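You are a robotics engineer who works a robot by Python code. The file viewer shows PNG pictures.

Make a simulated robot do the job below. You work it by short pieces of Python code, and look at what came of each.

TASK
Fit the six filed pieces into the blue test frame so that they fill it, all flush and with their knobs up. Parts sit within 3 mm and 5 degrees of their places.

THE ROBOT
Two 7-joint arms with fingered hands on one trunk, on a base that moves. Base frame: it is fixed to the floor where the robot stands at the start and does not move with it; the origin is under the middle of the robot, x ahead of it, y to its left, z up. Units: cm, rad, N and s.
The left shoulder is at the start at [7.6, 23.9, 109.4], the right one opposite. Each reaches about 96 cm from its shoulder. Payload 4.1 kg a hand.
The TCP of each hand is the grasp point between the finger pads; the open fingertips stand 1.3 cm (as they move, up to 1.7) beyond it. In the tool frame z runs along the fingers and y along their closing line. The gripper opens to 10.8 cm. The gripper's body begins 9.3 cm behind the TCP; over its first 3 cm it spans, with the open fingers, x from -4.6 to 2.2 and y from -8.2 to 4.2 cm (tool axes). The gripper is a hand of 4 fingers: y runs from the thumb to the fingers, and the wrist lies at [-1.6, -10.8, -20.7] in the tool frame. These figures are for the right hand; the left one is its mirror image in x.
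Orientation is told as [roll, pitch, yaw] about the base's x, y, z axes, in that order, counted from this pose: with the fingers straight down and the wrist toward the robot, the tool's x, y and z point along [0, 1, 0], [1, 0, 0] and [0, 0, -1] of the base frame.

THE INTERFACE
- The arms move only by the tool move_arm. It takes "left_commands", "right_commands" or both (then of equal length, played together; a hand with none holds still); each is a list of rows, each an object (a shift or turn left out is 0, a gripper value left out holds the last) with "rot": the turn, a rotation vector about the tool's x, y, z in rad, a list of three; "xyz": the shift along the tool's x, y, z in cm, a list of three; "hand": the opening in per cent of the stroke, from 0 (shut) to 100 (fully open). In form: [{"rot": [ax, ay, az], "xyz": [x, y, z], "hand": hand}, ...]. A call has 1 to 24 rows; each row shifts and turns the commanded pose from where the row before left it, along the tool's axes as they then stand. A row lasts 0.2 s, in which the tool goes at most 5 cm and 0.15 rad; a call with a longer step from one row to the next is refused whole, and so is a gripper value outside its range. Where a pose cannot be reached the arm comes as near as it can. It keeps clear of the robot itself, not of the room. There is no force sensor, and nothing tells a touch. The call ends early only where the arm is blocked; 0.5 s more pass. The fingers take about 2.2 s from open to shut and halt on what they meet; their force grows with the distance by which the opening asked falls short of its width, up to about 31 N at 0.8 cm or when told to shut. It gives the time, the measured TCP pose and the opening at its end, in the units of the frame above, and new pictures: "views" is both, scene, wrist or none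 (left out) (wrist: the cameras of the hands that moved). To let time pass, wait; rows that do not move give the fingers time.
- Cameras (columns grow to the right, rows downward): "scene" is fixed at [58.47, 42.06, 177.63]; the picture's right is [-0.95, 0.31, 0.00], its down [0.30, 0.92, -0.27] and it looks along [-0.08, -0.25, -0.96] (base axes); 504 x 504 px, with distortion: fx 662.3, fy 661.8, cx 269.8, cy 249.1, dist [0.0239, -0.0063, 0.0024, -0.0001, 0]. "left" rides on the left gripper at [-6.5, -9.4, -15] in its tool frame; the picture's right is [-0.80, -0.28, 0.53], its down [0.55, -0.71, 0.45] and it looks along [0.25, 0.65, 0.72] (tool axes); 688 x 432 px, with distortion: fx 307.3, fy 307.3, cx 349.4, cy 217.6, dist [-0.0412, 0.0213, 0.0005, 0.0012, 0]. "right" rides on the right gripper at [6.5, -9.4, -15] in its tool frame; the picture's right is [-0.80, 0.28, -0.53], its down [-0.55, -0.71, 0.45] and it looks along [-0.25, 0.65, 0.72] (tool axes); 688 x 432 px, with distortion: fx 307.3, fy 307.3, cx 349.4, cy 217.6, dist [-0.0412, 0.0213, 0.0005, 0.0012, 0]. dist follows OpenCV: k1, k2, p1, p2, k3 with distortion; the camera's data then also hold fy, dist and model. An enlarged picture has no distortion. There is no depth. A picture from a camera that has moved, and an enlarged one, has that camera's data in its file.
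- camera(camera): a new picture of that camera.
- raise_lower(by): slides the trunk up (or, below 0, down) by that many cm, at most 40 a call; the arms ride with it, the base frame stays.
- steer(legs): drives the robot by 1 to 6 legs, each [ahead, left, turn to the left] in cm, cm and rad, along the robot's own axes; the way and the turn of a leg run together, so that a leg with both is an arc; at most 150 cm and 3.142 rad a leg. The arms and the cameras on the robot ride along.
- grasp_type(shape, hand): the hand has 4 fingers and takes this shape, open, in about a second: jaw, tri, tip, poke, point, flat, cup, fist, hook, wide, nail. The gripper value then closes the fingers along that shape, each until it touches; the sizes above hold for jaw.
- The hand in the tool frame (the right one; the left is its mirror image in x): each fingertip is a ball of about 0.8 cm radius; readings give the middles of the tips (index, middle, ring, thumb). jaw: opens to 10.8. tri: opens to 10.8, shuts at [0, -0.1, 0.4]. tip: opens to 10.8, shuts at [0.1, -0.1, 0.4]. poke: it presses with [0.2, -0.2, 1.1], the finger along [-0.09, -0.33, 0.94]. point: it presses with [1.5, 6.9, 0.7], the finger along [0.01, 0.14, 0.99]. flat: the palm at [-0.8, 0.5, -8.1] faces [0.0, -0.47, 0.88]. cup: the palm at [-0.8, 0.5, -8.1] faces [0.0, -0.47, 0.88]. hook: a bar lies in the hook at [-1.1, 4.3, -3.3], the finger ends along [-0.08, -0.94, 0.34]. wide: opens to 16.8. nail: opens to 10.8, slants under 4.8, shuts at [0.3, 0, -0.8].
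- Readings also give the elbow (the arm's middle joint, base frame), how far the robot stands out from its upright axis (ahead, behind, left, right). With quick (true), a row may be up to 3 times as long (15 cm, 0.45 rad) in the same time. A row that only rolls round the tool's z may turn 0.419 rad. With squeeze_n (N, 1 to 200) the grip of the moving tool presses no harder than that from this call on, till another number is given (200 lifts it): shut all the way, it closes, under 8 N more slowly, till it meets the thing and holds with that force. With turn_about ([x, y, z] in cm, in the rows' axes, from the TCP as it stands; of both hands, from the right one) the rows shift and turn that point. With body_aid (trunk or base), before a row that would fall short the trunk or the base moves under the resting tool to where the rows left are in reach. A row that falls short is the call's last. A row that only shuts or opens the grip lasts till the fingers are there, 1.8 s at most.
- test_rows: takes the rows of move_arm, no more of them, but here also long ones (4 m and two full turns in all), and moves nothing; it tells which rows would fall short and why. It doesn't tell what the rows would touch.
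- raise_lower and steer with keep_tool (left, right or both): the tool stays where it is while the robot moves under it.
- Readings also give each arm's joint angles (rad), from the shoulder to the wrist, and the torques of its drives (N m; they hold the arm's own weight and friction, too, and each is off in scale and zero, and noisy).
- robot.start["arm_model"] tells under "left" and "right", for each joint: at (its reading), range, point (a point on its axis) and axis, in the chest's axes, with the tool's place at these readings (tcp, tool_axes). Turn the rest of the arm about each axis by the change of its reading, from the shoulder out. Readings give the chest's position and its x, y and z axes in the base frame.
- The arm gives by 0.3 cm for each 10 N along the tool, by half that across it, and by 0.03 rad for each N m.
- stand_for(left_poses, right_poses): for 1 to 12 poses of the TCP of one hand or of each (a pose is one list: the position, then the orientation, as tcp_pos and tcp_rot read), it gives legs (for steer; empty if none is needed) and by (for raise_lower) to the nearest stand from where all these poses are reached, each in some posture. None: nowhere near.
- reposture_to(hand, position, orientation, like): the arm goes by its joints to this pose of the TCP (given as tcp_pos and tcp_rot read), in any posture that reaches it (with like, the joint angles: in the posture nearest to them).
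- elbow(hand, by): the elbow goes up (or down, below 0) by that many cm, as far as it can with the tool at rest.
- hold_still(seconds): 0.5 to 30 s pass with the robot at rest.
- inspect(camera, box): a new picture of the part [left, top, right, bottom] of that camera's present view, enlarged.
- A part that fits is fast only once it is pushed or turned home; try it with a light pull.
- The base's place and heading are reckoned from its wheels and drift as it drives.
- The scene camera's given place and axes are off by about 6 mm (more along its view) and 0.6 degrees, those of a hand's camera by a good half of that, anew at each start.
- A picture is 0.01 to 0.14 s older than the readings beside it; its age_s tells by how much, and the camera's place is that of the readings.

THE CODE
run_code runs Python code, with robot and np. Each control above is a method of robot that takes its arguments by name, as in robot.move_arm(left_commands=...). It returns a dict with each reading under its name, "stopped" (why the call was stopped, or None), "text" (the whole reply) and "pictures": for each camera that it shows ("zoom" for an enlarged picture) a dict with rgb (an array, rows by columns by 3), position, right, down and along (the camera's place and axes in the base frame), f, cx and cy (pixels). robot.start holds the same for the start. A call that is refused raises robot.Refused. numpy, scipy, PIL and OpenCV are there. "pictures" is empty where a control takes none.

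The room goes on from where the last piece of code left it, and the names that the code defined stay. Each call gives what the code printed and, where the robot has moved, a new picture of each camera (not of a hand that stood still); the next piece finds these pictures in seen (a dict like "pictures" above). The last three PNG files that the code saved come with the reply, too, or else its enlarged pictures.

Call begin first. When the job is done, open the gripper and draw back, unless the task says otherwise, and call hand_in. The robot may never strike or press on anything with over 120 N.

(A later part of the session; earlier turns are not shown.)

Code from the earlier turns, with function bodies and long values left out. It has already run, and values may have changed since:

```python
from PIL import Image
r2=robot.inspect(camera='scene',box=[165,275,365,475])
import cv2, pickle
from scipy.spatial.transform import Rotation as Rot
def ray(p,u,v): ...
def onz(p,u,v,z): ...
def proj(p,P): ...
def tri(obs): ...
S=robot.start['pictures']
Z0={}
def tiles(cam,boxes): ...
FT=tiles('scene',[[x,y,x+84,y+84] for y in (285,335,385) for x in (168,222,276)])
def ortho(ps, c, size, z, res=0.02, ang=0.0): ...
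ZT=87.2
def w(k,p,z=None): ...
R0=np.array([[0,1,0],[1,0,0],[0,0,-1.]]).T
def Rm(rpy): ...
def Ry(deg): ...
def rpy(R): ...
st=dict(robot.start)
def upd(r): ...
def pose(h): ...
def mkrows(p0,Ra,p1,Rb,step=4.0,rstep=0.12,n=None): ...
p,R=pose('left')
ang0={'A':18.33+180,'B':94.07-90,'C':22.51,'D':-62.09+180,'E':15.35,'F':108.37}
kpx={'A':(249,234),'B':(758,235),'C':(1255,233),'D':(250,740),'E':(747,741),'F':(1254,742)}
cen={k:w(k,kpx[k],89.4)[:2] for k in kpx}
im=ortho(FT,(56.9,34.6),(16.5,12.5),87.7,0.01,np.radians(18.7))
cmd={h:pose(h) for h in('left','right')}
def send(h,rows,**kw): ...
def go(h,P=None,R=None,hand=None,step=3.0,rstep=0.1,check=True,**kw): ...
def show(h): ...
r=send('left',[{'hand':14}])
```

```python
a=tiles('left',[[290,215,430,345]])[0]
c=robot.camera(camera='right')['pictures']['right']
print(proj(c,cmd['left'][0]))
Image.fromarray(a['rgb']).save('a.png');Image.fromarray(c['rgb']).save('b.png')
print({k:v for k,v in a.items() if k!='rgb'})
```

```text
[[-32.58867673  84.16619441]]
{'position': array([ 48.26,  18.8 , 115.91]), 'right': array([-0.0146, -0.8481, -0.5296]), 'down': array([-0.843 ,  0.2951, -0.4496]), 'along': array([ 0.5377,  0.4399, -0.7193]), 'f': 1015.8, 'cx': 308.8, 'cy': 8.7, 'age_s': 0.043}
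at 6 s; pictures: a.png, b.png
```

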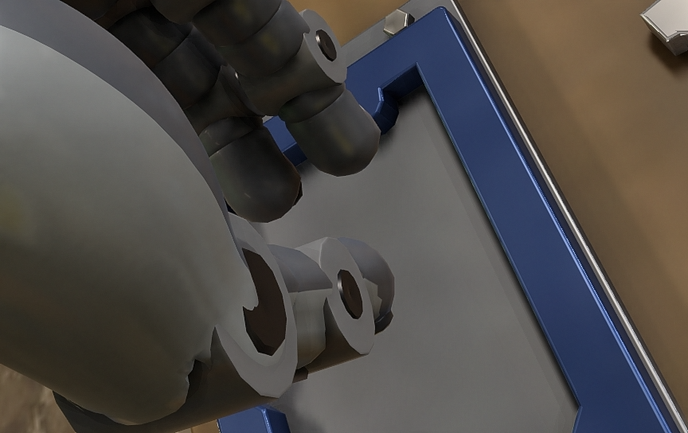

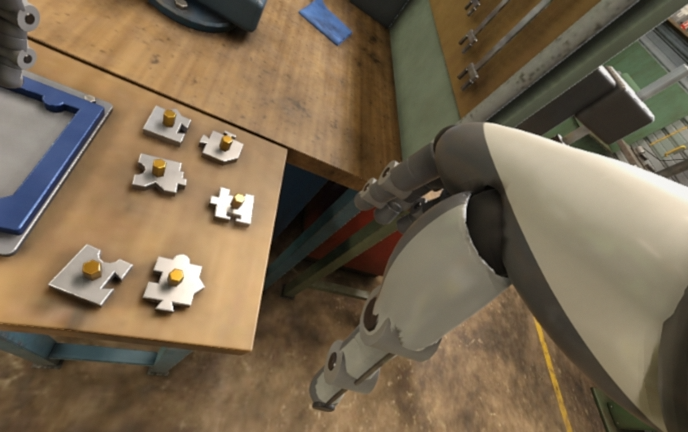

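```python
src=r'''
import numpy as np, cv2
from scipy.spatial.transform import Rotation as Rot
from scipy.optimize import least_squares
from scipy.ndimage import map_coordinates, gaussian_filter
def feat(kind):
    # points (s along the side, d outward) in units of the pitch
    if kind=='round': return [(-0.2*np.cos(t),0.2*np.sin(t)) for t in np.linspace(0,np.pi,7)]
    if kind=='V': return [(-0.22,0),(0,0.2),(0.22,0)]
    if kind=='dove': return [(-0.105,0),(-0.205,0.2),(0.205,0.2),(0.105,0)]
    if kind=='rect': return [(-0.133,0),(-0.133,0.2),(0.133,0.2),(0.133,0)]
    if kind=='T': return [(-0.07,0),(-0.07,0.1),(-0.2,0.1),(-0.2,0.2),(0.2,0.2),(0.2,0.1),(0.07,0.1),(0.07,0)]
    if kind=='stepD': return [(-0.22,0),(-0.22,0.2),(0,0.2),(0,0.1),(0.22,0.1),(0.22,0)]
    if kind=='stepC': return [(-0.22,0),(-0.22,0.1),(0,0.1),(0,0.2),(0.22,0.2),(0.22,0)]
SIDES={'A':[('rect',-1),('dove',1),('V',1),('round',1)],'B':[('dove',-1),('round',-1),None,None],'C':[None,('stepC',-1),('rect',1),('T',-1)],
'D':[None,('round',-1),('V',-1),('stepD',1)],'E':[None,('T',1),('dove',1),None],'F':[('V',1),None,None,('dove',-1)]}
CELL={'B':(-1,.5),'A':(0,.5),'F':(1,.5),'E':(-1,-.5),'C':(0,-.5),'D':(1,-.5)}
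def nominal(k):
    if k=='W':
        pts=[(-1.5,-0.65),(-1.15,-1),(1.5,-1)]+[(1.5-d,-0.5+s) for s,d in feat('round')]+[(1.5,1)]+[(-s,1+d) for s,d in feat('V')]+[(-1.5,1)]
        return np.array(pts)
    pts=[]
    for i,f in enumerate(SIDES[k]):
        t=np.array([np.cos(i*np.pi/2),np.sin(i*np.pi/2)]);n=np.array([t[1],-t[0]])
        if k=='E' and i==0: pts+=[np.array([-0.5,-0.15]),np.array([-0.15,-0.5])]
        else: pts.append(0.5*n-0.5*t)
        if f: pts+=[0.5*n+s*t+f[1]*d*n for s,d in feat(f[0])]
    return np.array(pts)
def offset(P,d):
    e=np.roll(P,-1,0)-P;e/=np.linalg.norm(e,axis=1)[:,None];n=np.stack([e[:,1],-e[:,0]],1);m=np.roll(n,1,0)
    return P+d*(n+m)/(1+(n*m).sum(1))[:,None]
def hexa(ap): 
    t=np.radians(30+60*np.arange(6));return np.stack([np.cos(t),np.sin(t)],1)*ap/np.cos(np.pi/6)
G=dict(P=4.6,g=0.11,T=0.8,bv=0.07,Hk=2.0,ap=0.65,bk=0.07,Tf=0.8,bf=0.08,ox=8.8,oy=6.5)
def loops(k,G):
    # origin: middle of the top face (piece), middle of the opening at the frame's top (W); solid lies left of each edge
    if k=='W':
        o=offset(nominal('W')*G['P'],G['g']/2)[::-1]
        out=np.array([[-1,-1],[1,-1],[1,1],[-1,1.]])*[G['ox'],G['oy']]
        return [(o,0.,-G['Tf'],G['bf'],'in'),(out,0.,-G['Tf'],G['bf'],'out')]
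    o=offset(nominal(k)*G['P'],-G['g']/2)
    return [(o,0.,-G['T'],G['bv'],'body'),(hexa(G['ap']),G['Hk'],0.,G['bk'],'knob')]
_samp={}
def samp(k,ds=0.12):
    if k not in _samp:
        out=[]
        for j,(o,zt,zb,b,nm) in enumerate(loops(k,G)):
            L=np.linalg.norm(np.roll(o,-1,0)-o,axis=1);I=[];F=[]
            for i,l in enumerate(L):
                m=0.6 if nm=='out' else 0.13
                if l<2*m+0.02: continue
                n=max(1,int((l-2*m)/(ds*(2 if k=='W' else 1))))
                I+=[i]*n;F+=list((m+(l-2*m)*(np.arange(n)+.5)/n)/l)
            out.append((np.array(I),np.array(F)))
        _samp[k]=out
    return _samp[k]
def points(k,G,full=False):
    X=[];Tn=[];N=[];K=[]
    for j,((o,zt,zb,b,nm),(I,F)) in enumerate(zip(loops(k,G),samp(k))):
        e=np.roll(o,-1,0)-o;t=e/np.linalg.norm(e,axis=1)[:,None];n=np.stack([t[:,1],-t[:,0]],1)
        p=o[I]+F[:,None]*e[I]
        for lv,(q,z) in enumerate([(p-b*n[I],zt),(p,zt-b),(p,zb)]):
            X.append(np.c_[q,np.full(len(q),z)])
            if full: Tn.append(np.c_[t[I],0*F]);N.append(np.c_[n[I],0*F]);K.append(np.full(len(q),lv+3*j))
    if full: return np.vstack(X),np.vstack(Tn),np.vstack(N),np.concatenate(K)
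    return np.vstack(X)
_ras={}
def raster(k):
    if k not in _ras:
        hm=np.full((1000,1000),-9.,np.float32);f=lambda o:np.round((o/0.02+500)).astype(np.int32)
        L=loops(k,G)
        if k=='W':
            cv2.fillPoly(hm,[f(offset(L[1][0],-0.08))],-0.02);cv2.fillPoly(hm,[f(offset(L[0][0],-0.08))],-9.)
        else:
            cv2.fillPoly(hm,[f(offset(L[0][0],-0.08))],-0.02);cv2.fillPoly(hm,[f(offset(L[1][0],-0.06))],G['Hk']-0.02)
        _ras[k]=hm
    return _ras[k]
def visible(X,cam,objs,balls=()):
    d=cam-X;d/=np.linalg.norm(d,axis=1)[:,None]
    s=np.r_[np.arange(0.12,1.5,0.07),np.arange(1.5,7,0.2)]
    Q=X[:,None]+s[None,:,None]*d[:,None];vis=np.ones(len(X),bool)
    for k,(R,t) in objs.items():
        if np.min(np.linalg.norm(X-t,axis=1))>(18 if k=='W' else 9): continue
        q=(Q-t)@R;i=np.clip(np.round(q[...,:2]/0.02+500).astype(int),0,999)
        h=raster(k)[i[...,1],i[...,0]]
        vis&=~((q[...,2]<h)&(q[...,2]>-G['T']-0.01)).any(1)
    for c,r in balls:
        v=c-X;a=(v*d).sum(1);vis&=~((a>0)&((v*v).sum(1)-a*a<r*r))
    return vis
def camof(p):
    R=np.stack([p['right'],p['down'],p['along']],1);u,_,v=np.linalg.svd(R);return u@v,np.array(p['position'],float)
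def pj(p,cam,X):
    q=(X-cam[1])@cam[0];x=q[:,0]/q[:,2];y=q[:,1]/q[:,2]
    if 'dist' in p:
        k1,k2,p1,p2,k3=p['dist']; r2=x*x+y*y;g=1+k1*r2+k2*r2*r2+k3*r2**3
        x,y=x*g+2*p1*x*y+p2*(r2+2*x*x), y*g+p1*(r2+2*y*y)+2*p2*x*y
    return np.stack([x*p['f']+p['cx'],y*p.get('fy',p['f'])+p['cy']],1)
def pert(T,v): return T[0]@Rot.from_rotvec(v[3:6]).as_matrix(),T[1]+T[0]@v[:3]
def Rz(a): return Rot.from_euler('z',a,degrees=True).as_matrix()
def pick(p,cam,k,objs,mode,balls=()):
    R,t=objs[k];X,Tn,N,K=points(k,G,True);X=X@R.T+t;Tn=Tn@R.T;N=N@R.T
    d=cam[1]-X;dist=np.linalg.norm(d,axis=1);d/=dist[:,None];fw=(d*N).sum(1);up=d@R[:,2];fb=fw+up;lv=K%3
    if mode=='coarse': ok=((lv==1)&(fb>0))|((lv==0)&(fb<=0))
    else: ok=((lv==0)&((fb>0.5)|(fb<=0)))|((lv==1)&(fb>0))|((lv==2)&(fw>0.1))
    u=pj(p,cam,X);h,w=p['rgb'].shape[:2];ok&=(u[:,0]>4)&(u[:,0]<w-5)&(u[:,1]>4)&(u[:,1]<h-5)&(((X-cam[1])@cam[0])[:,2]>1)
    idx=np.where(ok)[0]
    if len(idx): idx=idx[visible(X[idx],cam[1],objs,balls)]
    if 'mask' in p and len(idx): idx=idx[~p['mask'][u[idx,1].astype(int),u[idx,0].astype(int)]]
    tt=pj(p,cam,X[idx]+0.01*Tn[idx])-u[idx];tt/=np.linalg.norm(tt,axis=1)[:,None]+1e-12
    sil=(fw[idx]<0)&((lv[idx]==1)|(fb[idx]<=0))
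    return idx,u[idx],np.stack([tt[:,1],-tt[:,0]],1),p['f']/dist[idx],sil,K[idx]
def match(p,cam,k,objs,rng,mode,balls=()):
    idx,u,n,sc,sil,K=pick(p,cam,k,objs,mode,balls)
    if len(idx)<3: return None
    if 'g' not in p: p['g']=[gaussian_filter(p['rgb'][...,c].astype(np.float32),0.7) for c in range(3)]
    r=max(2.5,rng*np.median(sc));s=np.arange(-np.ceil(r)-1,np.ceil(r)+1.01,0.5);tn=np.stack([-n[:,1],n[:,0]],1)
    pr=0
    for o in(-2,-1,0,1,2):
        q=u[:,None]+s[None,:,None]*n[:,None]+o*tn[:,None]
        pr=pr+np.stack([map_coordinates(c,[q[...,1],q[...,0]],order=1,mode='nearest') for c in p['g']],-1)/5
    g=np.linalg.norm(pr[:,2:]-pr[:,:-2],axis=2);s=s[1:-1]
    pk=np.zeros_like(g,bool);pk[:,1:-1]=(g[:,1:-1]>=g[:,:-2])&(g[:,1:-1]>g[:,2:])&(g[:,1:-1]>3)
    scv=np.where(pk,np.minimum(g,60)**(0.8 if mode=='coarse' else 0.4)*np.exp(-0.5*(s/(r*0.6))**2),0);j=scv.argmax(1);ar=np.arange(len(j));ok=scv[ar,j]>0
    j=np.clip(j,1,len(s)-2);a,b,c=g[ar,j-1],g[ar,j],g[ar,j+1];ds=s[j]+0.25*np.clip((a-c)/(a-2*b+c-1e-9),-1,1)
    w=np.minimum(b/15,1)**.5*np.where(sil,1,0.7)*np.where(K%3==2,0.7,1)
    return dict(p=p,k=k,idx=idx[ok],u=(u+ds[:,None]*n)[ok],n=n[ok],w=w[ok],sc=sc[ok],K=K[ok],sil=sil[ok])
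def resid(m,cam,T,X):
    return ((pj(m['p'],cam,X[m['idx']]@T[0].T+T[1])-m['u'])*m['n']).sum(1)/m['sc']
def overlay(p,cam,objs,keys=None,s=2,balls=(),mode='fine'):
    im=cv2.resize(np.ascontiguousarray(p['rgb']),None,fx=s,fy=s,interpolation=cv2.INTER_CUBIC)
    for k in keys or objs:
        idx,u,n,sc,sil,K=pick(p,cam,k,objs,mode,balls)
        for q,kk in zip(u,K): cv2.circle(im,(int(round(((q[0]+.5)*s-.5)*8)),int(round(((q[1]+.5)*s-.5)*8))),10,[(0,255,255),(255,0,0),(0,255,0)][kk%3],-1,cv2.LINE_AA,3)
    return im
def gn(fun,x0,prior,iters=3,c=0.02):
    x=x0.copy()
    for it in range(iters):
        r,w=fun(x);J=np.zeros((len(r),len(x)))
        for i in range(len(x)):
            y=x.copy();y[i]+=1e-5;J[:,i]=(fun(y)[0]-r)/1e-5
        W=w*w/(1+(r/c)**2)/(3*c)**2
        pm,ps=prior;H=J.T@(J*W[:,None])+np.diag(1/ps**2);x=x-np.linalg.solve(H,J.T@(W*r)+(x-pm)/ps**2)
    return x,r,H
'''
open('fit.py','w').write(src);exec(src)
def fitobj(views,k,objs,sig,sched=((0.4,'coarse'),(0.2,'coarse'),(0.1,'coarse'),(0.06,'fine'),(0.04,'fine'),(0.04,'fine')),balls=()):
    T0=objs[k];x=np.zeros(6);X=points(k,G);objs=dict(objs)
    for rng,mode in sched:
        objs[k]=pert(T0,x)
        ms=[(m,cam) for m,cam in [(match(p,cam,k,objs,rng,mode,balls),cam) for p,cam in views] if m]
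        w=np.concatenate([m['w'] for m,_ in ms])
        x,r,H=gn(lambda y:(np.concatenate([resid(m,cam,pert(T0,y),X) for m,cam in ms]),w),x,(np.zeros(6),np.array(sig,float)),3,max(0.015,rng/4))
    return pert(T0,x),(len(r),round(float(np.median(abs(r))),4),np.sqrt(np.diag(np.linalg.inv(H))).round(3))
def desc(T):
    e=Rot.from_matrix(T[0]).as_euler('xyz',degrees=True);return f'{T[1].round(3)} rpy {e.round(2)}'
PL=[1,1,1e-4,1e-5,1e-5,0.1]
G.update(P=4.64)
O={k:(Rz(ang0[k]),np.r_[cen[k],ZT]) for k in cen};O['W']=(Rz(18.7),np.array([56.8,34.35,87.7]))
for k in 'ABCDEF':
    O[k],q=fitobj([(Z0[k],camof(Z0[k]))],k,O,PL);print(k,desc(O[k]),q)
O['W'],q=fitobj([(p,camof(p)) for p in FT],'W',O,PL);print(desc(O['W']),q)
ims=[overlay(Z0[k],camof(Z0[k]),O,[k])[200:860,190:850] for k in 'ABCDEF']
Image.fromarray(np.vstack([np.hstack(ims[:3]),np.hstack(ims[3:])])).save('a.png')
z=r2['pictures']['zoom'];Image.fromarray(overlay(z,camof(z),O,['W'],3)).save('b.png')
```

```text
A [53.631 12.114 87.2  ] rpy [   0.      0.   -161.71] (423, 0.0143, array([0.005, 0.006, 0.   , 0.   , 0.   , 0.003]))
B [50.558 18.503 87.2  ] rpy [-0.    0.    4.57] (374, 0.0127, array([0.006, 0.006, 0.   , 0.   , 0.   , 0.003]))
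C [65.874 11.894 87.2  ] rpy [ 0.    0.   23.11] (412, 0.0154, array([0.006, 0.005, 0.   , 0.   , 0.   , 0.003]))
D [63.797 21.501 87.2  ] rpy [ -0.    -0.   117.14] (341, 0.0136, array([0.006, 0.006, 0.   , 0.   , 0.   , 0.003]))
E [72.969 18.089 87.2  ] rpy [ 0.    0.   15.69] (419, 0.0153, array([0.006, 0.006, 0.   , 0.   , 0.   , 0.003]))
F [70.965 25.348 87.2  ] rpy [  0.    0.  109.3] (386, 0.0115, array([0.005, 0.006, 0.   , 0.   , 0.   , 0.003]))
[56.793 34.297 87.7  ] rpy [ 0.    0.   18.68] (1774, 0.0122, array([0.003, 0.002, 0.   , 0.   , 0.   , 0.001]))
at 6 s; pictures: a.png, b.png
```

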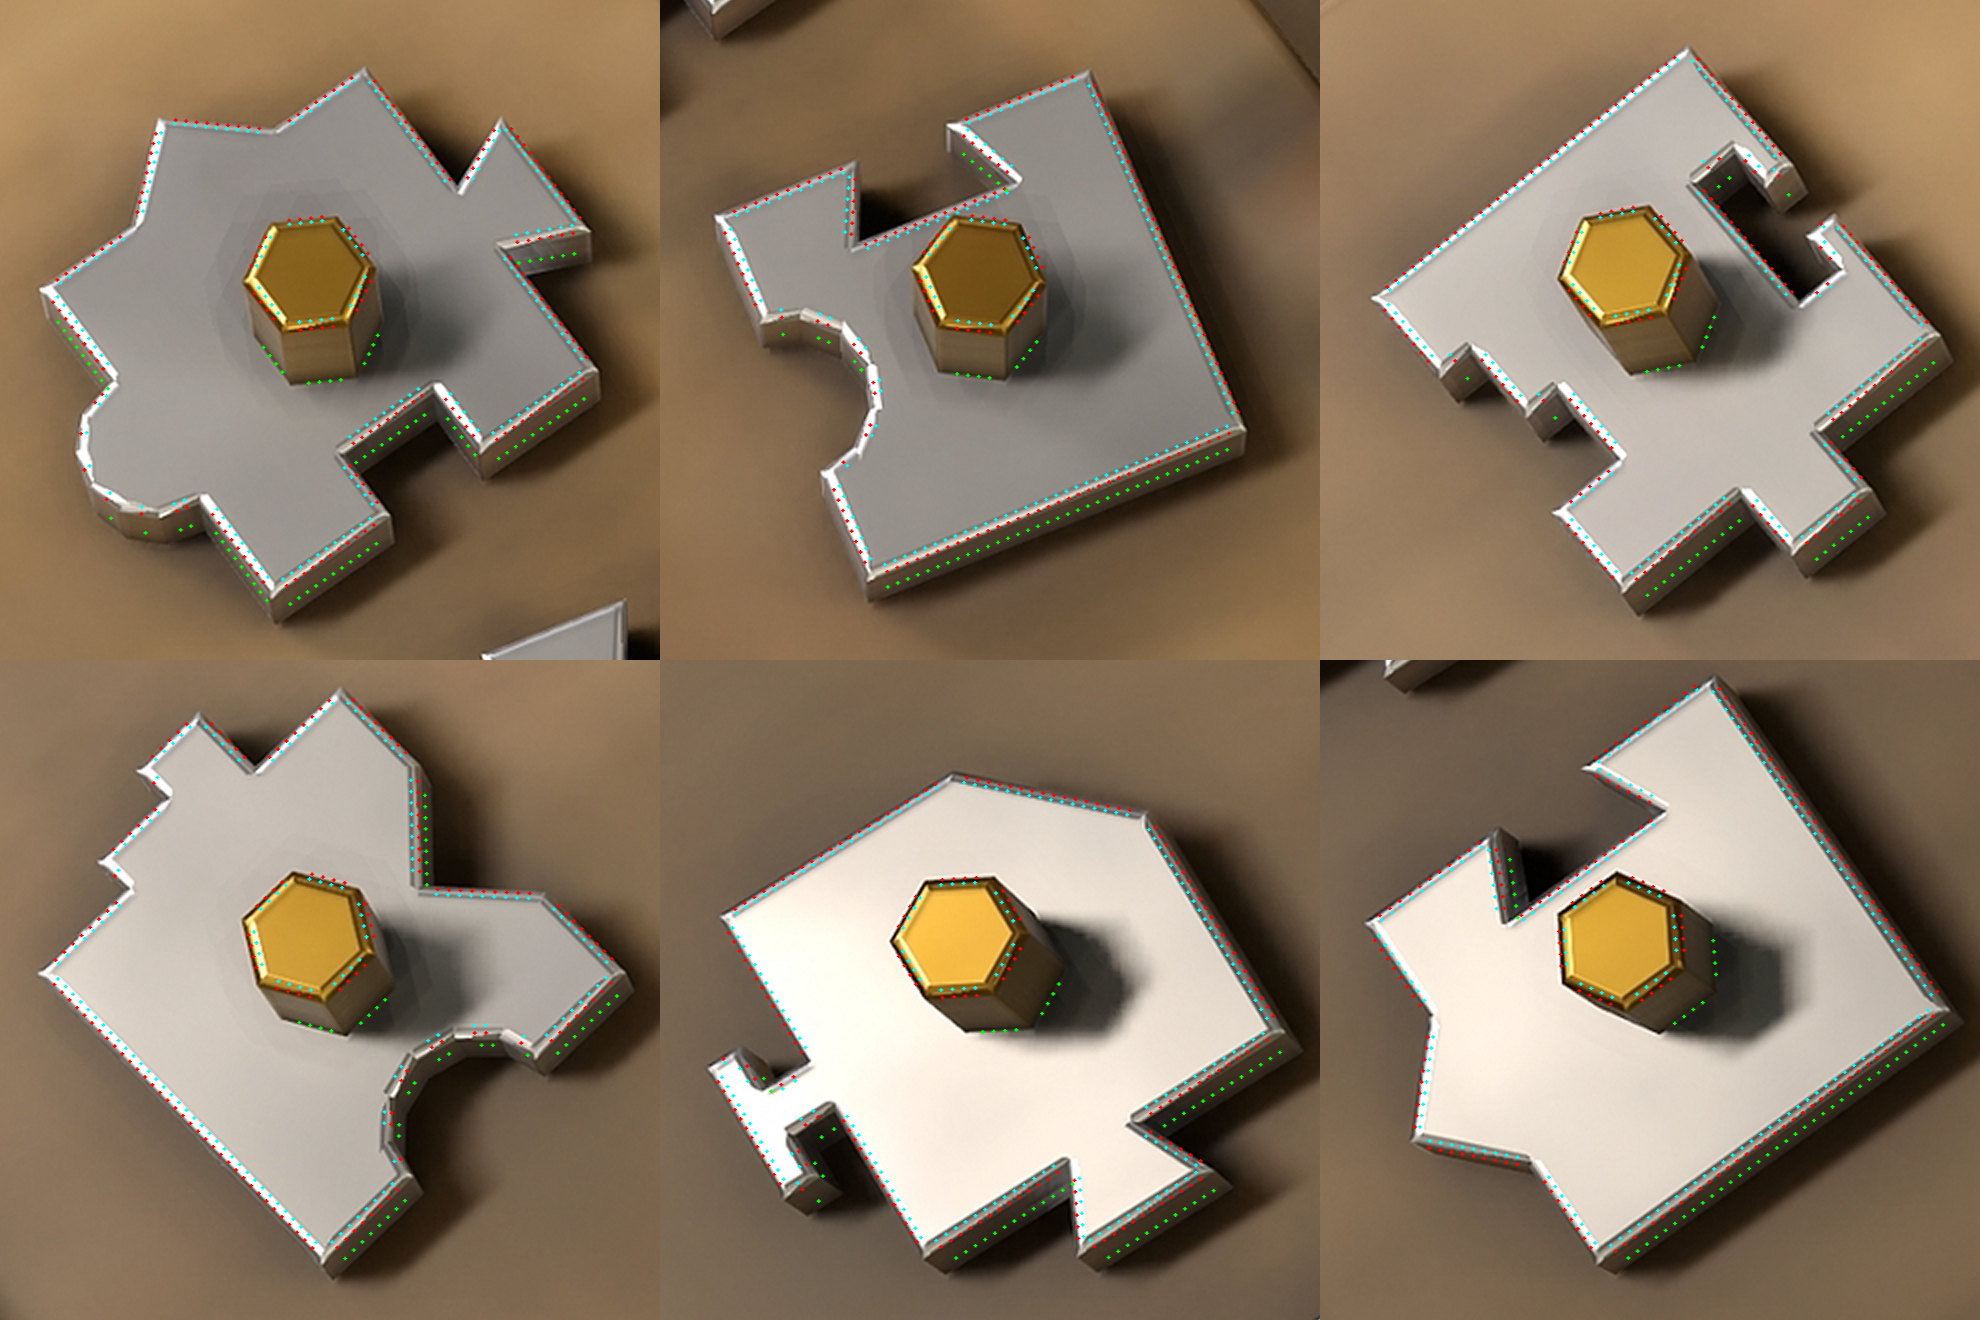

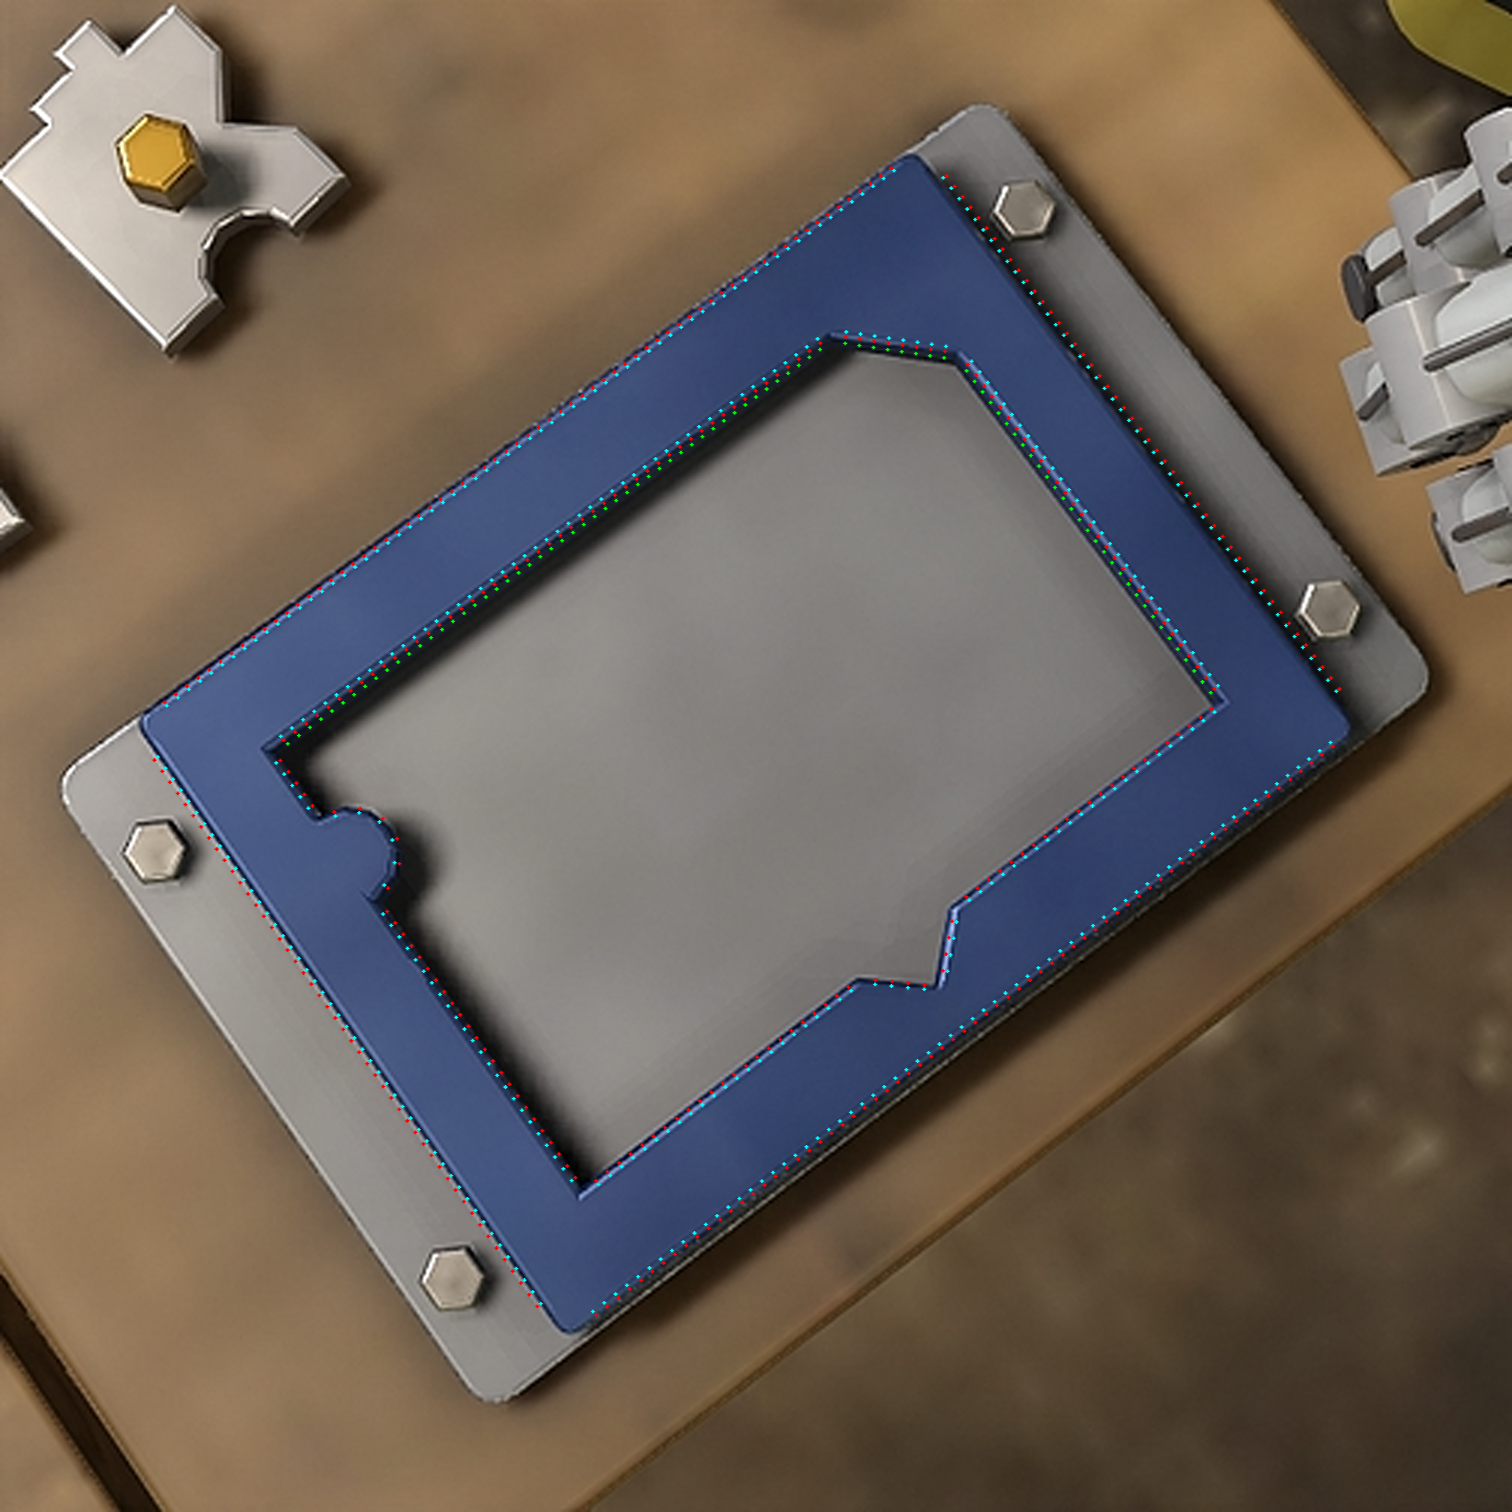

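```python
G.update(T=1.2,Tf=1.2,ox=8.7,oy=6.42,bv=0.09,bk=0.09,bf=0.09,Hk=2.05)
MASK={'left':np.array([(0,222),(230,132),(277,142),(338,192),(375,248),(372,270),(379,298),(373,324),(300,350),(268,344),(212,298),(130,388),(62,432),(0,432)],float),
'right':np.array([(352,190),(395,157),(440,122),(490,118),(688,178),(688,432),(635,432),(508,293),(440,353),(382,388),(335,415),(305,407),(309,370),(378,278),(397,236),(357,217)],float)}
CAL={c:np.zeros(6) for c in('scene','left','right')}
def cam_c(p): return pert(camof(p),CAL[p['cam']])
def addmask(p,cam,poly=None):
    p['cam']=cam
    if cam=='scene': return p
    poly=MASK[cam] if poly is None else poly
    s=S[cam];K=np.array([[s['f'],0,s['cx']],[0,s['fy'],s['cy']],[0,0,1]])
    if 'dist' in p: q=poly
    else: q=cv2.undistortPoints(poly[:,None],K,np.array(s['dist']))[:,0]*p['f']+[p['cx'],p['cy']]
    m=np.zeros(p['rgb'].shape[:2],np.uint8);cv2.fillPoly(m,[np.round(q).astype(np.int32)],1);p['mask']=m>0
    return p
def zoomon(cam,full,X,pad=6):
    c=cam_c(full)
    if (((X-c[1])@c[0])[:,2]<3).any(): return None
    u=pj(full,c,X);h,w_=full['rgb'].shape[:2]
    lo=np.maximum(u.min(0)-pad,0);hi=np.minimum(u.max(0)+pad,[w_,h])
    if (hi-lo<20).any(): return None
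    return addmask(robot.inspect(camera=cam,box=[int(lo[0]),int(lo[1]),int(hi[0]),int(hi[1])])['pictures']['zoom'],cam)
def shot(cam,keys,objs=None):
    objs=objs or O
    full=addmask(robot.camera(camera=cam)['pictures'][cam],cam);out=[]
    for k in keys:
        if len(pick(full,cam_c(full),k,objs,'coarse')[0])<25: continue
        z=zoomon(cam,full,points(k,G)@objs[k][0].T+objs[k][1])
        if z: out.append((k,z))
    return dict(cam=cam,full=full,zs=out,tcp=pose(cam) if cam!='scene' else None)
SH=[dict(cam='scene',full=addmask(S['scene'],'scene'),zs=[(k,addmask(Z0[k],'scene')) for k in Z0]+[('W',addmask(p,'scene')) for p in FT])]
SH.append(shot('left','ABCDEFW'));SH.append(shot('right','ABCDEFW'))
for P,yaw in [((62,44,99),18.7),((66,30,97),0),((58,40,100),60),((52,36,100),100),((58,24,100),100),((52,22,99),55)]:
    go('left',P,Ry(yaw));upd(robot.hold_still(seconds=0.5));show('left')
    SH.append(shot('left','ABCDEFW'));print([k for k,_ in SH[-1]['zs']])
ims=[overlay(s['full'],cam_c(s['full']),O,s=1,mode='coarse') for s in SH[3:]]
Image.fromarray(np.vstack([np.hstack(ims[:2]),np.hstack(ims[2:4]),np.hstack(ims[4:])])).save('a.png')
```

```text
left t 8.4 [61.91, 44.0, 99.05] [-0.11  0.06 18.56] open 1.48 cmd [62. 44. 99.] [ 0.   0.  18.7]
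['F', 'W']
left t 10.4 [65.82, 29.94, 97.01] [0.06 0.06 0.29] open 1.48 cmd [66. 30. 97.] [0. 0. 0.]
['C', 'D', 'E', 'F', 'W']
left t 13.6 [57.93, 39.75, 99.96] [-0.11  0.06 59.7 ] open 1.48 cmd [ 58.  40. 100.] [ 0.  0. 60.]
['F', 'W']
left t 15.9 [51.92, 35.97, 99.97] [ 0.0000e+00 -6.0000e-02  1.0004e+02] open 1.48 cmd [ 52.  36. 100.] [  0.   0. 100.]
['W']
Traceback (most recent call last):
  File "code10", line 33, in <module>
    go('left',P,Ry(yaw));upd(robot.hold_still(seconds=0.5));show('left')
    ~~^^^^^^^^^^^^^^^^^^
  File "code7", line 16, in go
    if 'every row is in reach' not in t: raise Exception(t)
                                         ^^^^^^^^^^^^^^^^^^
Exception: left hand would fall short: row 1, 2, 3, 4, 5 (row 1: joint 1, 2 at its end (1 is at the shoulder); short by 1.6 cm and 0.0 rad; another posture of the arm reaches the last pose; with body_aid the robot looks for a place from which the rows are in reach)
left fingertips at the last pose, as now bent (base frame): [[58.5, 25.5, 99.6], [56.6, 25.3, 99.6], [55.3, 22.6, 106.0], [58.1, 22.3, 99.7]]
at 16 s; pictures: scene, left, 097_zoom.png, 098_zoom.png, 103_zoom.png
```

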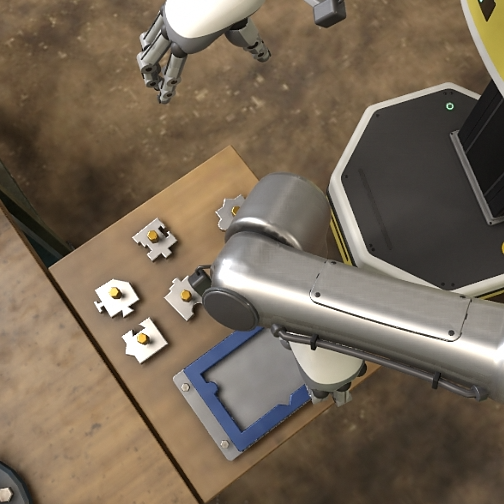

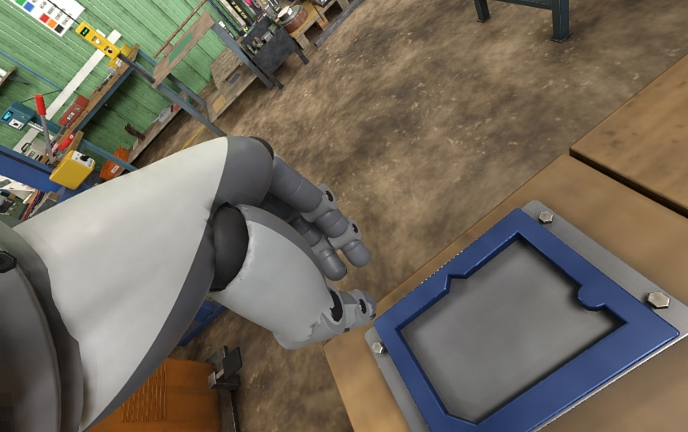

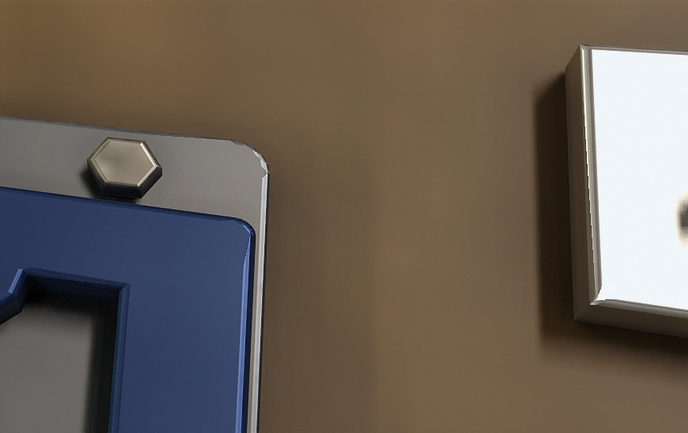

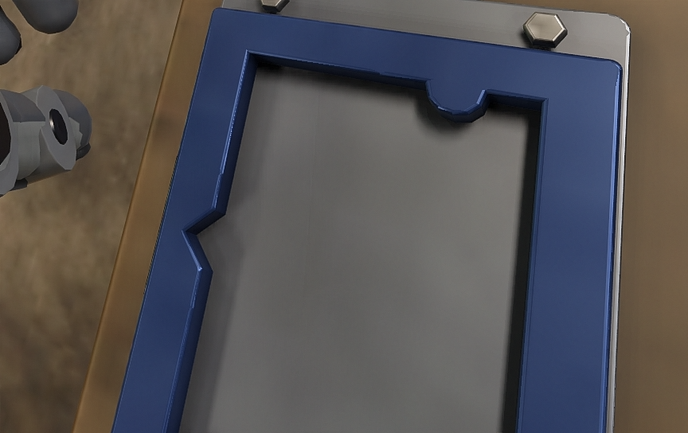

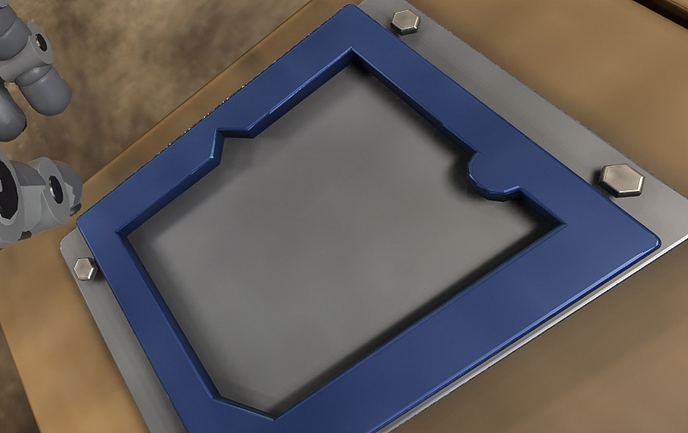

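```python
def zoomon(cam,full,X,pad=6):
    c=cam_c(full)
    if (((X-c[1])@c[0])[:,2]<3).any(): return None
    u=pj(full,c,X);h,w_=full['rgb'].shape[:2];wh=np.array([w_,h],float)
    lo=np.maximum(u.min(0)-pad,0);hi=np.minimum(u.max(0)+pad,wh)
    if (hi-lo<20).any(): return None
    s=min(1,max(((hi-lo)/wh).max(),1/6))*wh;m=np.clip((lo+hi)/2,s/2,wh-s/2);lo=m-s/2;hi=m+s/2
    return addmask(robot.inspect(camera=cam,box=[int(lo[0]),int(lo[1]),int(hi[0]),int(hi[1])])['pictures']['zoom'],cam)
print(st['left_joint angles'],st['left_elbow'])
r=upd(robot.raise_lower(by=16));cmd={h:pose(h) for h in('left','right')};show('left');show('right')
go('left',(52,36,102),Ry(80));print(st['left_joint angles'],st['left_elbow'])
for P,yaw in [((58,24,100),100),((52,22,99),55),((52,26,98),-10)]:
    go('left',P,Ry(yaw));upd(robot.hold_still(seconds=0.5));show('left');print(st['left_joint angles'],st['left_elbow'])
    SH.append(shot('left','ABCDEFW'));print([k for k,_ in SH[-1]['zs']])
ims=[overlay(s['full'],cam_c(s['full']),O,s=1,mode='coarse') for s in SH[-6:]]
Image.fromarray(np.vstack([np.hstack(ims[:2]),np.hstack(ims[2:4]),np.hstack(ims[4:])])).save('a.png')
```

```text
[-1.033, 2.557, 1.098, 1.669, -1.443, 1.798, -0.735] [28.38, 46.9, 130.38]
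left t 18.4 [51.98, 35.94, 115.97] [ 0.0000e+00 -6.0000e-02  1.0004e+02] open 1.48 cmd [ 51.98  35.94 115.97] [ 0.0000e+00 -6.0000e-02  1.0004e+02]
right t 18.4 [52.83, 2.11, 125.21] [-0.11  0.17 -0.17] open 10.78 cmd [ 52.83   2.11 125.21] [-0.11  0.17 -0.17]
Traceback (most recent call last):
  File "code11", line 11, in <module>
    go('left',(52,36,102),Ry(80));print(st['left_joint angles'],st['left_elbow'])
    ~~^^^^^^^^^^^^^^^^^^^^^^^^^^^
  File "code7", line 16, in go
    if 'every row is in reach' not in t: raise Exception(t)
                                         ^^^^^^^^^^^^^^^^^^
Exception: left hand would fall short: row 4, 5 (row 4: joint 1, 2 at its end (1 is at the shoulder); short by 2.9 cm and 0.07 rad; another posture of the arm reaches the last pose; with body_aid the robot looks for a place from which the rows are in reach)
left fingertips at the last pose, as now bent (base frame): [[53.0, 37.3, 101.7], [51.2, 37.7, 101.7], [49.1, 35.7, 108.1], [51.6, 34.4, 101.8]]
at 18 s; pictures: scene, right, left
```

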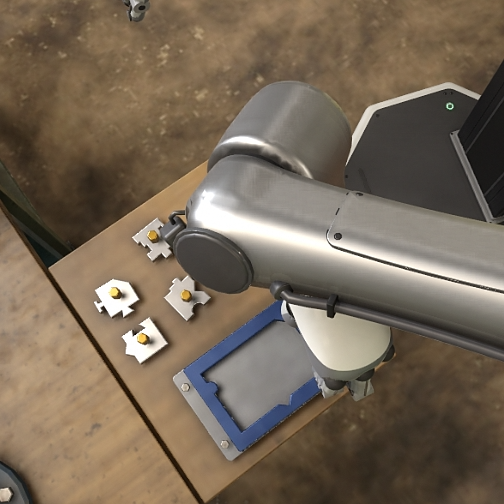

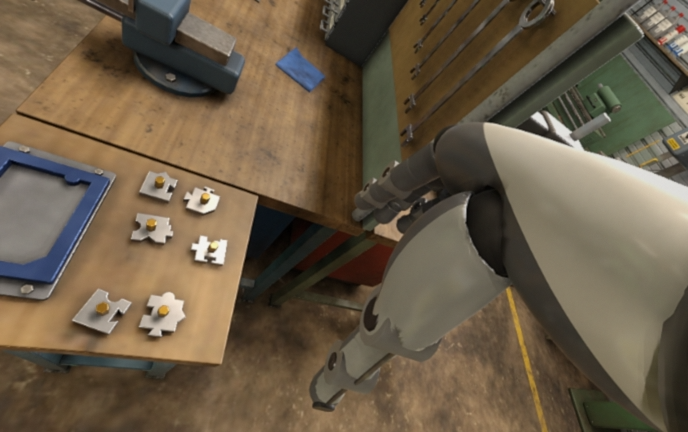

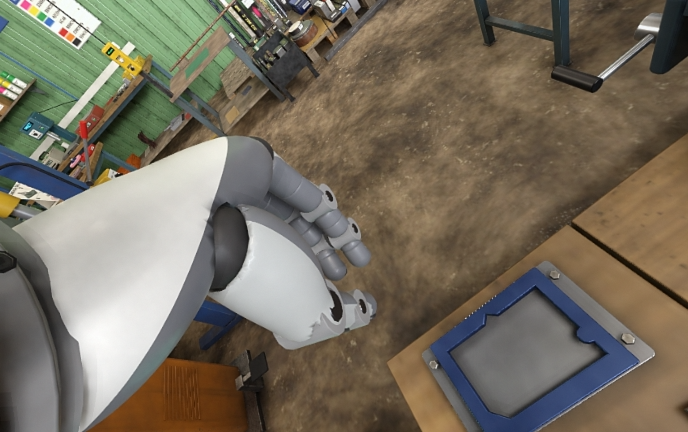

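```python
AM=robot.start['arm_model']
def fk(h,q,chest=None):
    m=AM[h];R=np.eye(3);t=np.zeros(3);pts=[];axs=[]
    for i in range(7):
        a=np.array(m['axis'][i]);a=a/np.linalg.norm(a);p=np.array(m['point'][i])
        pts.append(R@p+t);axs.append(R@a)
        Ri=Rot.from_rotvec(a*(q[i]-m['at'][i])).as_matrix();t=t+R@(p-Ri@p);R=R@Ri
    c=np.array(st['chest position']) if chest is None else chest
    return R@np.array(m['tcp'])+t+c,R@np.array(m['tool_axes']).T,np.array(pts)+c,np.array(axs)
def ik(h,P,R,q0,chest=None,n=80):
    rg=np.array(AM[h]['range']);q=np.array(q0,float);mid=rg.mean(1);hw=(rg[:,1]-rg[:,0])/2
    for it in range(n):
        p,Rr,pts,axs=fk(h,q,chest)
        e=np.r_[(P-p)/30,Rot.from_matrix(R@Rr.T).as_rotvec()]
        J=np.vstack([np.cross(axs,p-pts).T/30,axs.T]);Ji=J.T@np.linalg.inv(J@J.T+1e-3*np.eye(6))
        u=(q-mid)/hw;g=-0.5*u**5/hw*(it<n-10)
        dq=Ji@e+(np.eye(7)-np.linalg.pinv(J)@J)@g;dq*=min(1,0.3/(abs(dq).max()+1e-9));q=np.clip(q+dq,rg[:,0],rg[:,1])
    return q,np.linalg.norm(e),np.min(np.minimum(q-rg[:,0],rg[:,1]-q)),pts[3]
print(fk('left',st['left_joint angles'])[0],st['left_tcp_pos'],st['chest position'])
q0=[1.4,0.9,-0.9,1.8,-1.7,1.6,-1.7]
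for P in [(57,34,89),(53.6,12,89),(71,25,89)]:
    for ys in (range(30,181,30),range(0,-91,-30)):
        q=ik('left',np.array(P,float),Ry(30),q0)[0]
        for yaw in ys:
            q,e,mg,el=ik('left',np.array(P,float),Ry(yaw),q)
            print(P,yaw,q.round(2),round(e,3),round(mg,2),el.round(0))
```

```text
[ 51.67157456  35.90991573 116.57974876] [51.98, 35.94, 115.97] [0.53, 0.23, 125.26]
(57, 34, 89) 30 [ 1.2   1.26 -1.52  1.95 -2.39  1.2  -1.38] 0.0 0.47 [ 32.  54. 127.]
(57, 34, 89) 60 [ 1.43  1.09 -1.8   1.83 -2.16  1.39 -0.88] 0.0 0.62 [ 38.  49. 130.]
(57, 34, 89) 90 [ 1.49  0.97 -1.9   1.62 -1.84  1.49 -0.55] 0.0 0.52 [ 41.  45. 130.]
(57, 34, 89) 120 [ 1.48  0.9  -1.93  1.39 -1.53  1.57 -0.3 ] 0.0 0.44 [ 42.  43. 129.]
(57, 34, 89) 150 [ 1.43  0.89 -1.91  1.2  -1.26  1.63 -0.04] 0.0 0.38 [ 42.  43. 127.]
(57, 34, 89) 180 [ 1.35  0.92 -1.84  1.08 -1.03  1.63  0.27] 0.0 0.37 [ 41.  45. 125.]
(57, 34, 89) 0 [ 1.01  1.38 -1.34  1.92 -2.32  0.8  -2.01] 0.0 0.54 [ 27.  58. 126.]
(57, 34, 89) -30 [ 1.1   1.42 -1.59  1.73 -1.61  0.35 -3.  ] 0.1 0.0 [ 26.  58. 128.]
(57, 34, 89) -60 [ 0.44  1.01 -0.39  1.44 -1.56  1.17 -3.  ] 1.08 0.0 [ 24.  54. 108.]
(57, 34, 89) -90 [ 0.65  0.84 -0.4   1.08 -1.54  1.55 -3.  ] 1.676 0.0 [ 31.  49. 107.]
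(53.6, 12, 89) 30 [ 1.63  0.65 -1.91  1.94 -2.19  1.36 -0.79] 0.0 0.58 [ 46.  33. 132.]
(53.6, 12, 89) 60 [ 1.68  0.52 -1.98  1.74 -1.85  1.43 -0.47] 0.0 0.57 [ 47.  28. 132.]
(53.6, 12, 89) 90 [ 1.66  0.47 -1.99  1.53 -1.54  1.51 -0.24] 0.0 0.5 [ 47.  26. 131.]
(53.6, 12, 89) 120 [ 1.61  0.48 -1.97  1.35 -1.28  1.57  0.01] 0.0 0.44 [ 48.  27. 129.]
(53.6, 12, 89) 150 [ 1.52  0.53 -1.91  1.24 -1.07  1.58  0.32] 0.0 0.42 [ 47.  30. 126.]
(53.6, 12, 89) 180 [ 1.41  0.63 -1.79  1.22 -0.95  1.52  0.69] 0.0 0.49 [ 46.  34. 124.]
(53.6, 12, 89) 0 [ 1.41  0.87 -1.67  2.06 -2.45  1.22 -1.37] 0.0 0.41 [ 43.  42. 127.]
(53.6, 12, 89) -30 [ 1.23  1.02 -1.49  2.01 -2.36  0.84 -2.09] 0.0 0.5 [ 38.  48. 124.]
(53.6, 12, 89) -60 [ 1.51  1.   -1.99  1.81 -1.62  0.23 -3.  ] 0.08 0.0 [ 40.  46. 131.]
(53.6, 12, 89) -90 [ 0.76  0.78 -0.8   1.54 -1.56  1.19 -3.  ] 1.098 0.0 [ 34.  46. 108.]
(71, 25, 89) 30 [ 1.43  0.88 -1.71  1.44 -2.18  1.07 -1.47] 0.0 0.69 [ 43.  42. 128.]
(71, 25, 89) 60 [ 1.5   0.72 -1.81  1.25 -1.97  1.31 -1.1 ] 0.0 0.7 [ 45.  37. 128.]
(71, 25, 89) 90 [ 1.5   0.58 -1.86  0.96 -1.71  1.5  -0.85] 0.0 0.51 [ 47.  32. 126.]
(71, 25, 89) 120 [ 1.45  0.45 -1.86  0.57 -1.49  1.7  -0.67] 0.0 0.31 [ 47.  27. 123.]
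(71, 25, 89) 150 [ 1.37  0.15 -1.52  0.03 -1.7   1.9  -0.68] 0.35 0.0 [ 46.  17. 118.]
(71, 25, 89) 180 [ 1.36  0.08 -1.45  0.03 -1.57  2.01 -0.44] 0.796 0.0 [ 45.  15. 117.]
(71, 25, 89) 0 [ 1.34  1.   -1.63  1.46 -2.12  0.73 -2.04] 0.0 0.74 [ 40.  47. 127.]
(71, 25, 89) -30 [ 1.11  1.03 -1.37  1.31 -1.58  0.57 -3.  ] 0.182 0.0 [ 37.  50. 121.]
(71, 25, 89) -60 [ 0.86  0.75 -0.66  0.93 -1.55  1.12 -3.  ] 1.164 0.0 [ 37.  44. 110.]
(71, 25, 89) -90 [ 1.25  0.4  -0.95  0.03 -1.22  1.48 -3.  ] 2.041 0.0 [ 46.  28. 117.]
at 18 s; pictures: none, as the robot has not moved
```

```python
P=np.array([55,32,114.]);q,e,mg,el=ik('left',P,Ry(70),[1.43,1.09,-1.8,1.83,-2.16,1.39,-0.88]);print(q,e,mg,el)
r=upd(robot.reposture_to(hand='left',position=list(P),orientation=[0,0,float(np.radians(70))],like=[float(x) for x in q]))
print(r['stopped']);cmd['left']=(P,Ry(70));show('left');print(st['left_joint angles'],st['left_elbow'])
for P,yaw in [((58,24,100),100),((52,22,99),55),((52,26,98),-10)]:
    go('left',P,Ry(yaw));upd(robot.hold_still(seconds=0.5));show('left');print(st['left_joint angles'],st['left_elbow'])
    SH.append(shot('left','ABCDEFW'));print([k for k,_ in SH[-1]['zs']])
ims=[overlay(s['full'],cam_c(s['full']),O,s=1,mode='coarse') for s in SH[-6:]]
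Image.fromarray(np.vstack([np.hstack(ims[:2]),np.hstack(ims[2:4]),np.hstack(ims[4:])])).save('a.png')
```

```text
[ 2.01029718  1.23924481 -1.91034682  1.90715932 -1.67680606  1.62943587
 -0.97115817] 4.997396594710901e-16 0.37769413118589124 [ 32.16343454  48.01029378 146.30064324]
None
left t 24.8 [54.96, 32.0, 113.98] [ 0.29  0.11 70.13] open 1.48 cmd [ 55.  32. 114.] [ 0.  0. 70.]
[1.979, 1.253, -1.85, 1.918, -1.689, 1.672, -0.972] [31.75, 48.69, 145.61]
left t 27.4 [58.01, 23.94, 99.89] [-0.11  0.23 99.92] open 1.48 cmd [ 58.  24. 100.] [  0.   0. 100.]
[1.712, 0.84, -1.869, 1.576, -1.541, 1.682, -0.403] [43.41, 38.44, 136.71]
['B', 'D', 'E', 'F', 'W']
left t 30.1 [51.99, 21.97, 99.17] [-0.06  0.06 55.12] open 1.48 cmd [52. 22. 99.] [ 0.  0. 55.]
[1.794, 0.93, -1.916, 2.063, -1.906, 1.492, -0.656] [41.12, 40.82, 139.88]
['A', 'B', 'C', 'D', 'E', 'F', 'W']
left t 34.0 [51.92, 26.11, 98.16] [-0.17 -0.11 -9.91] open 1.48 cmd [52. 26. 98.] [  0.   0. -10.]
[1.883, 1.311, -2.164, 2.211, -2.334, 0.698, -1.62] [31.05, 51.25, 141.84]
['A', 'B', 'C', 'D', 'E', 'F', 'W']
at 34 s; pictures: scene, left, a.png
```

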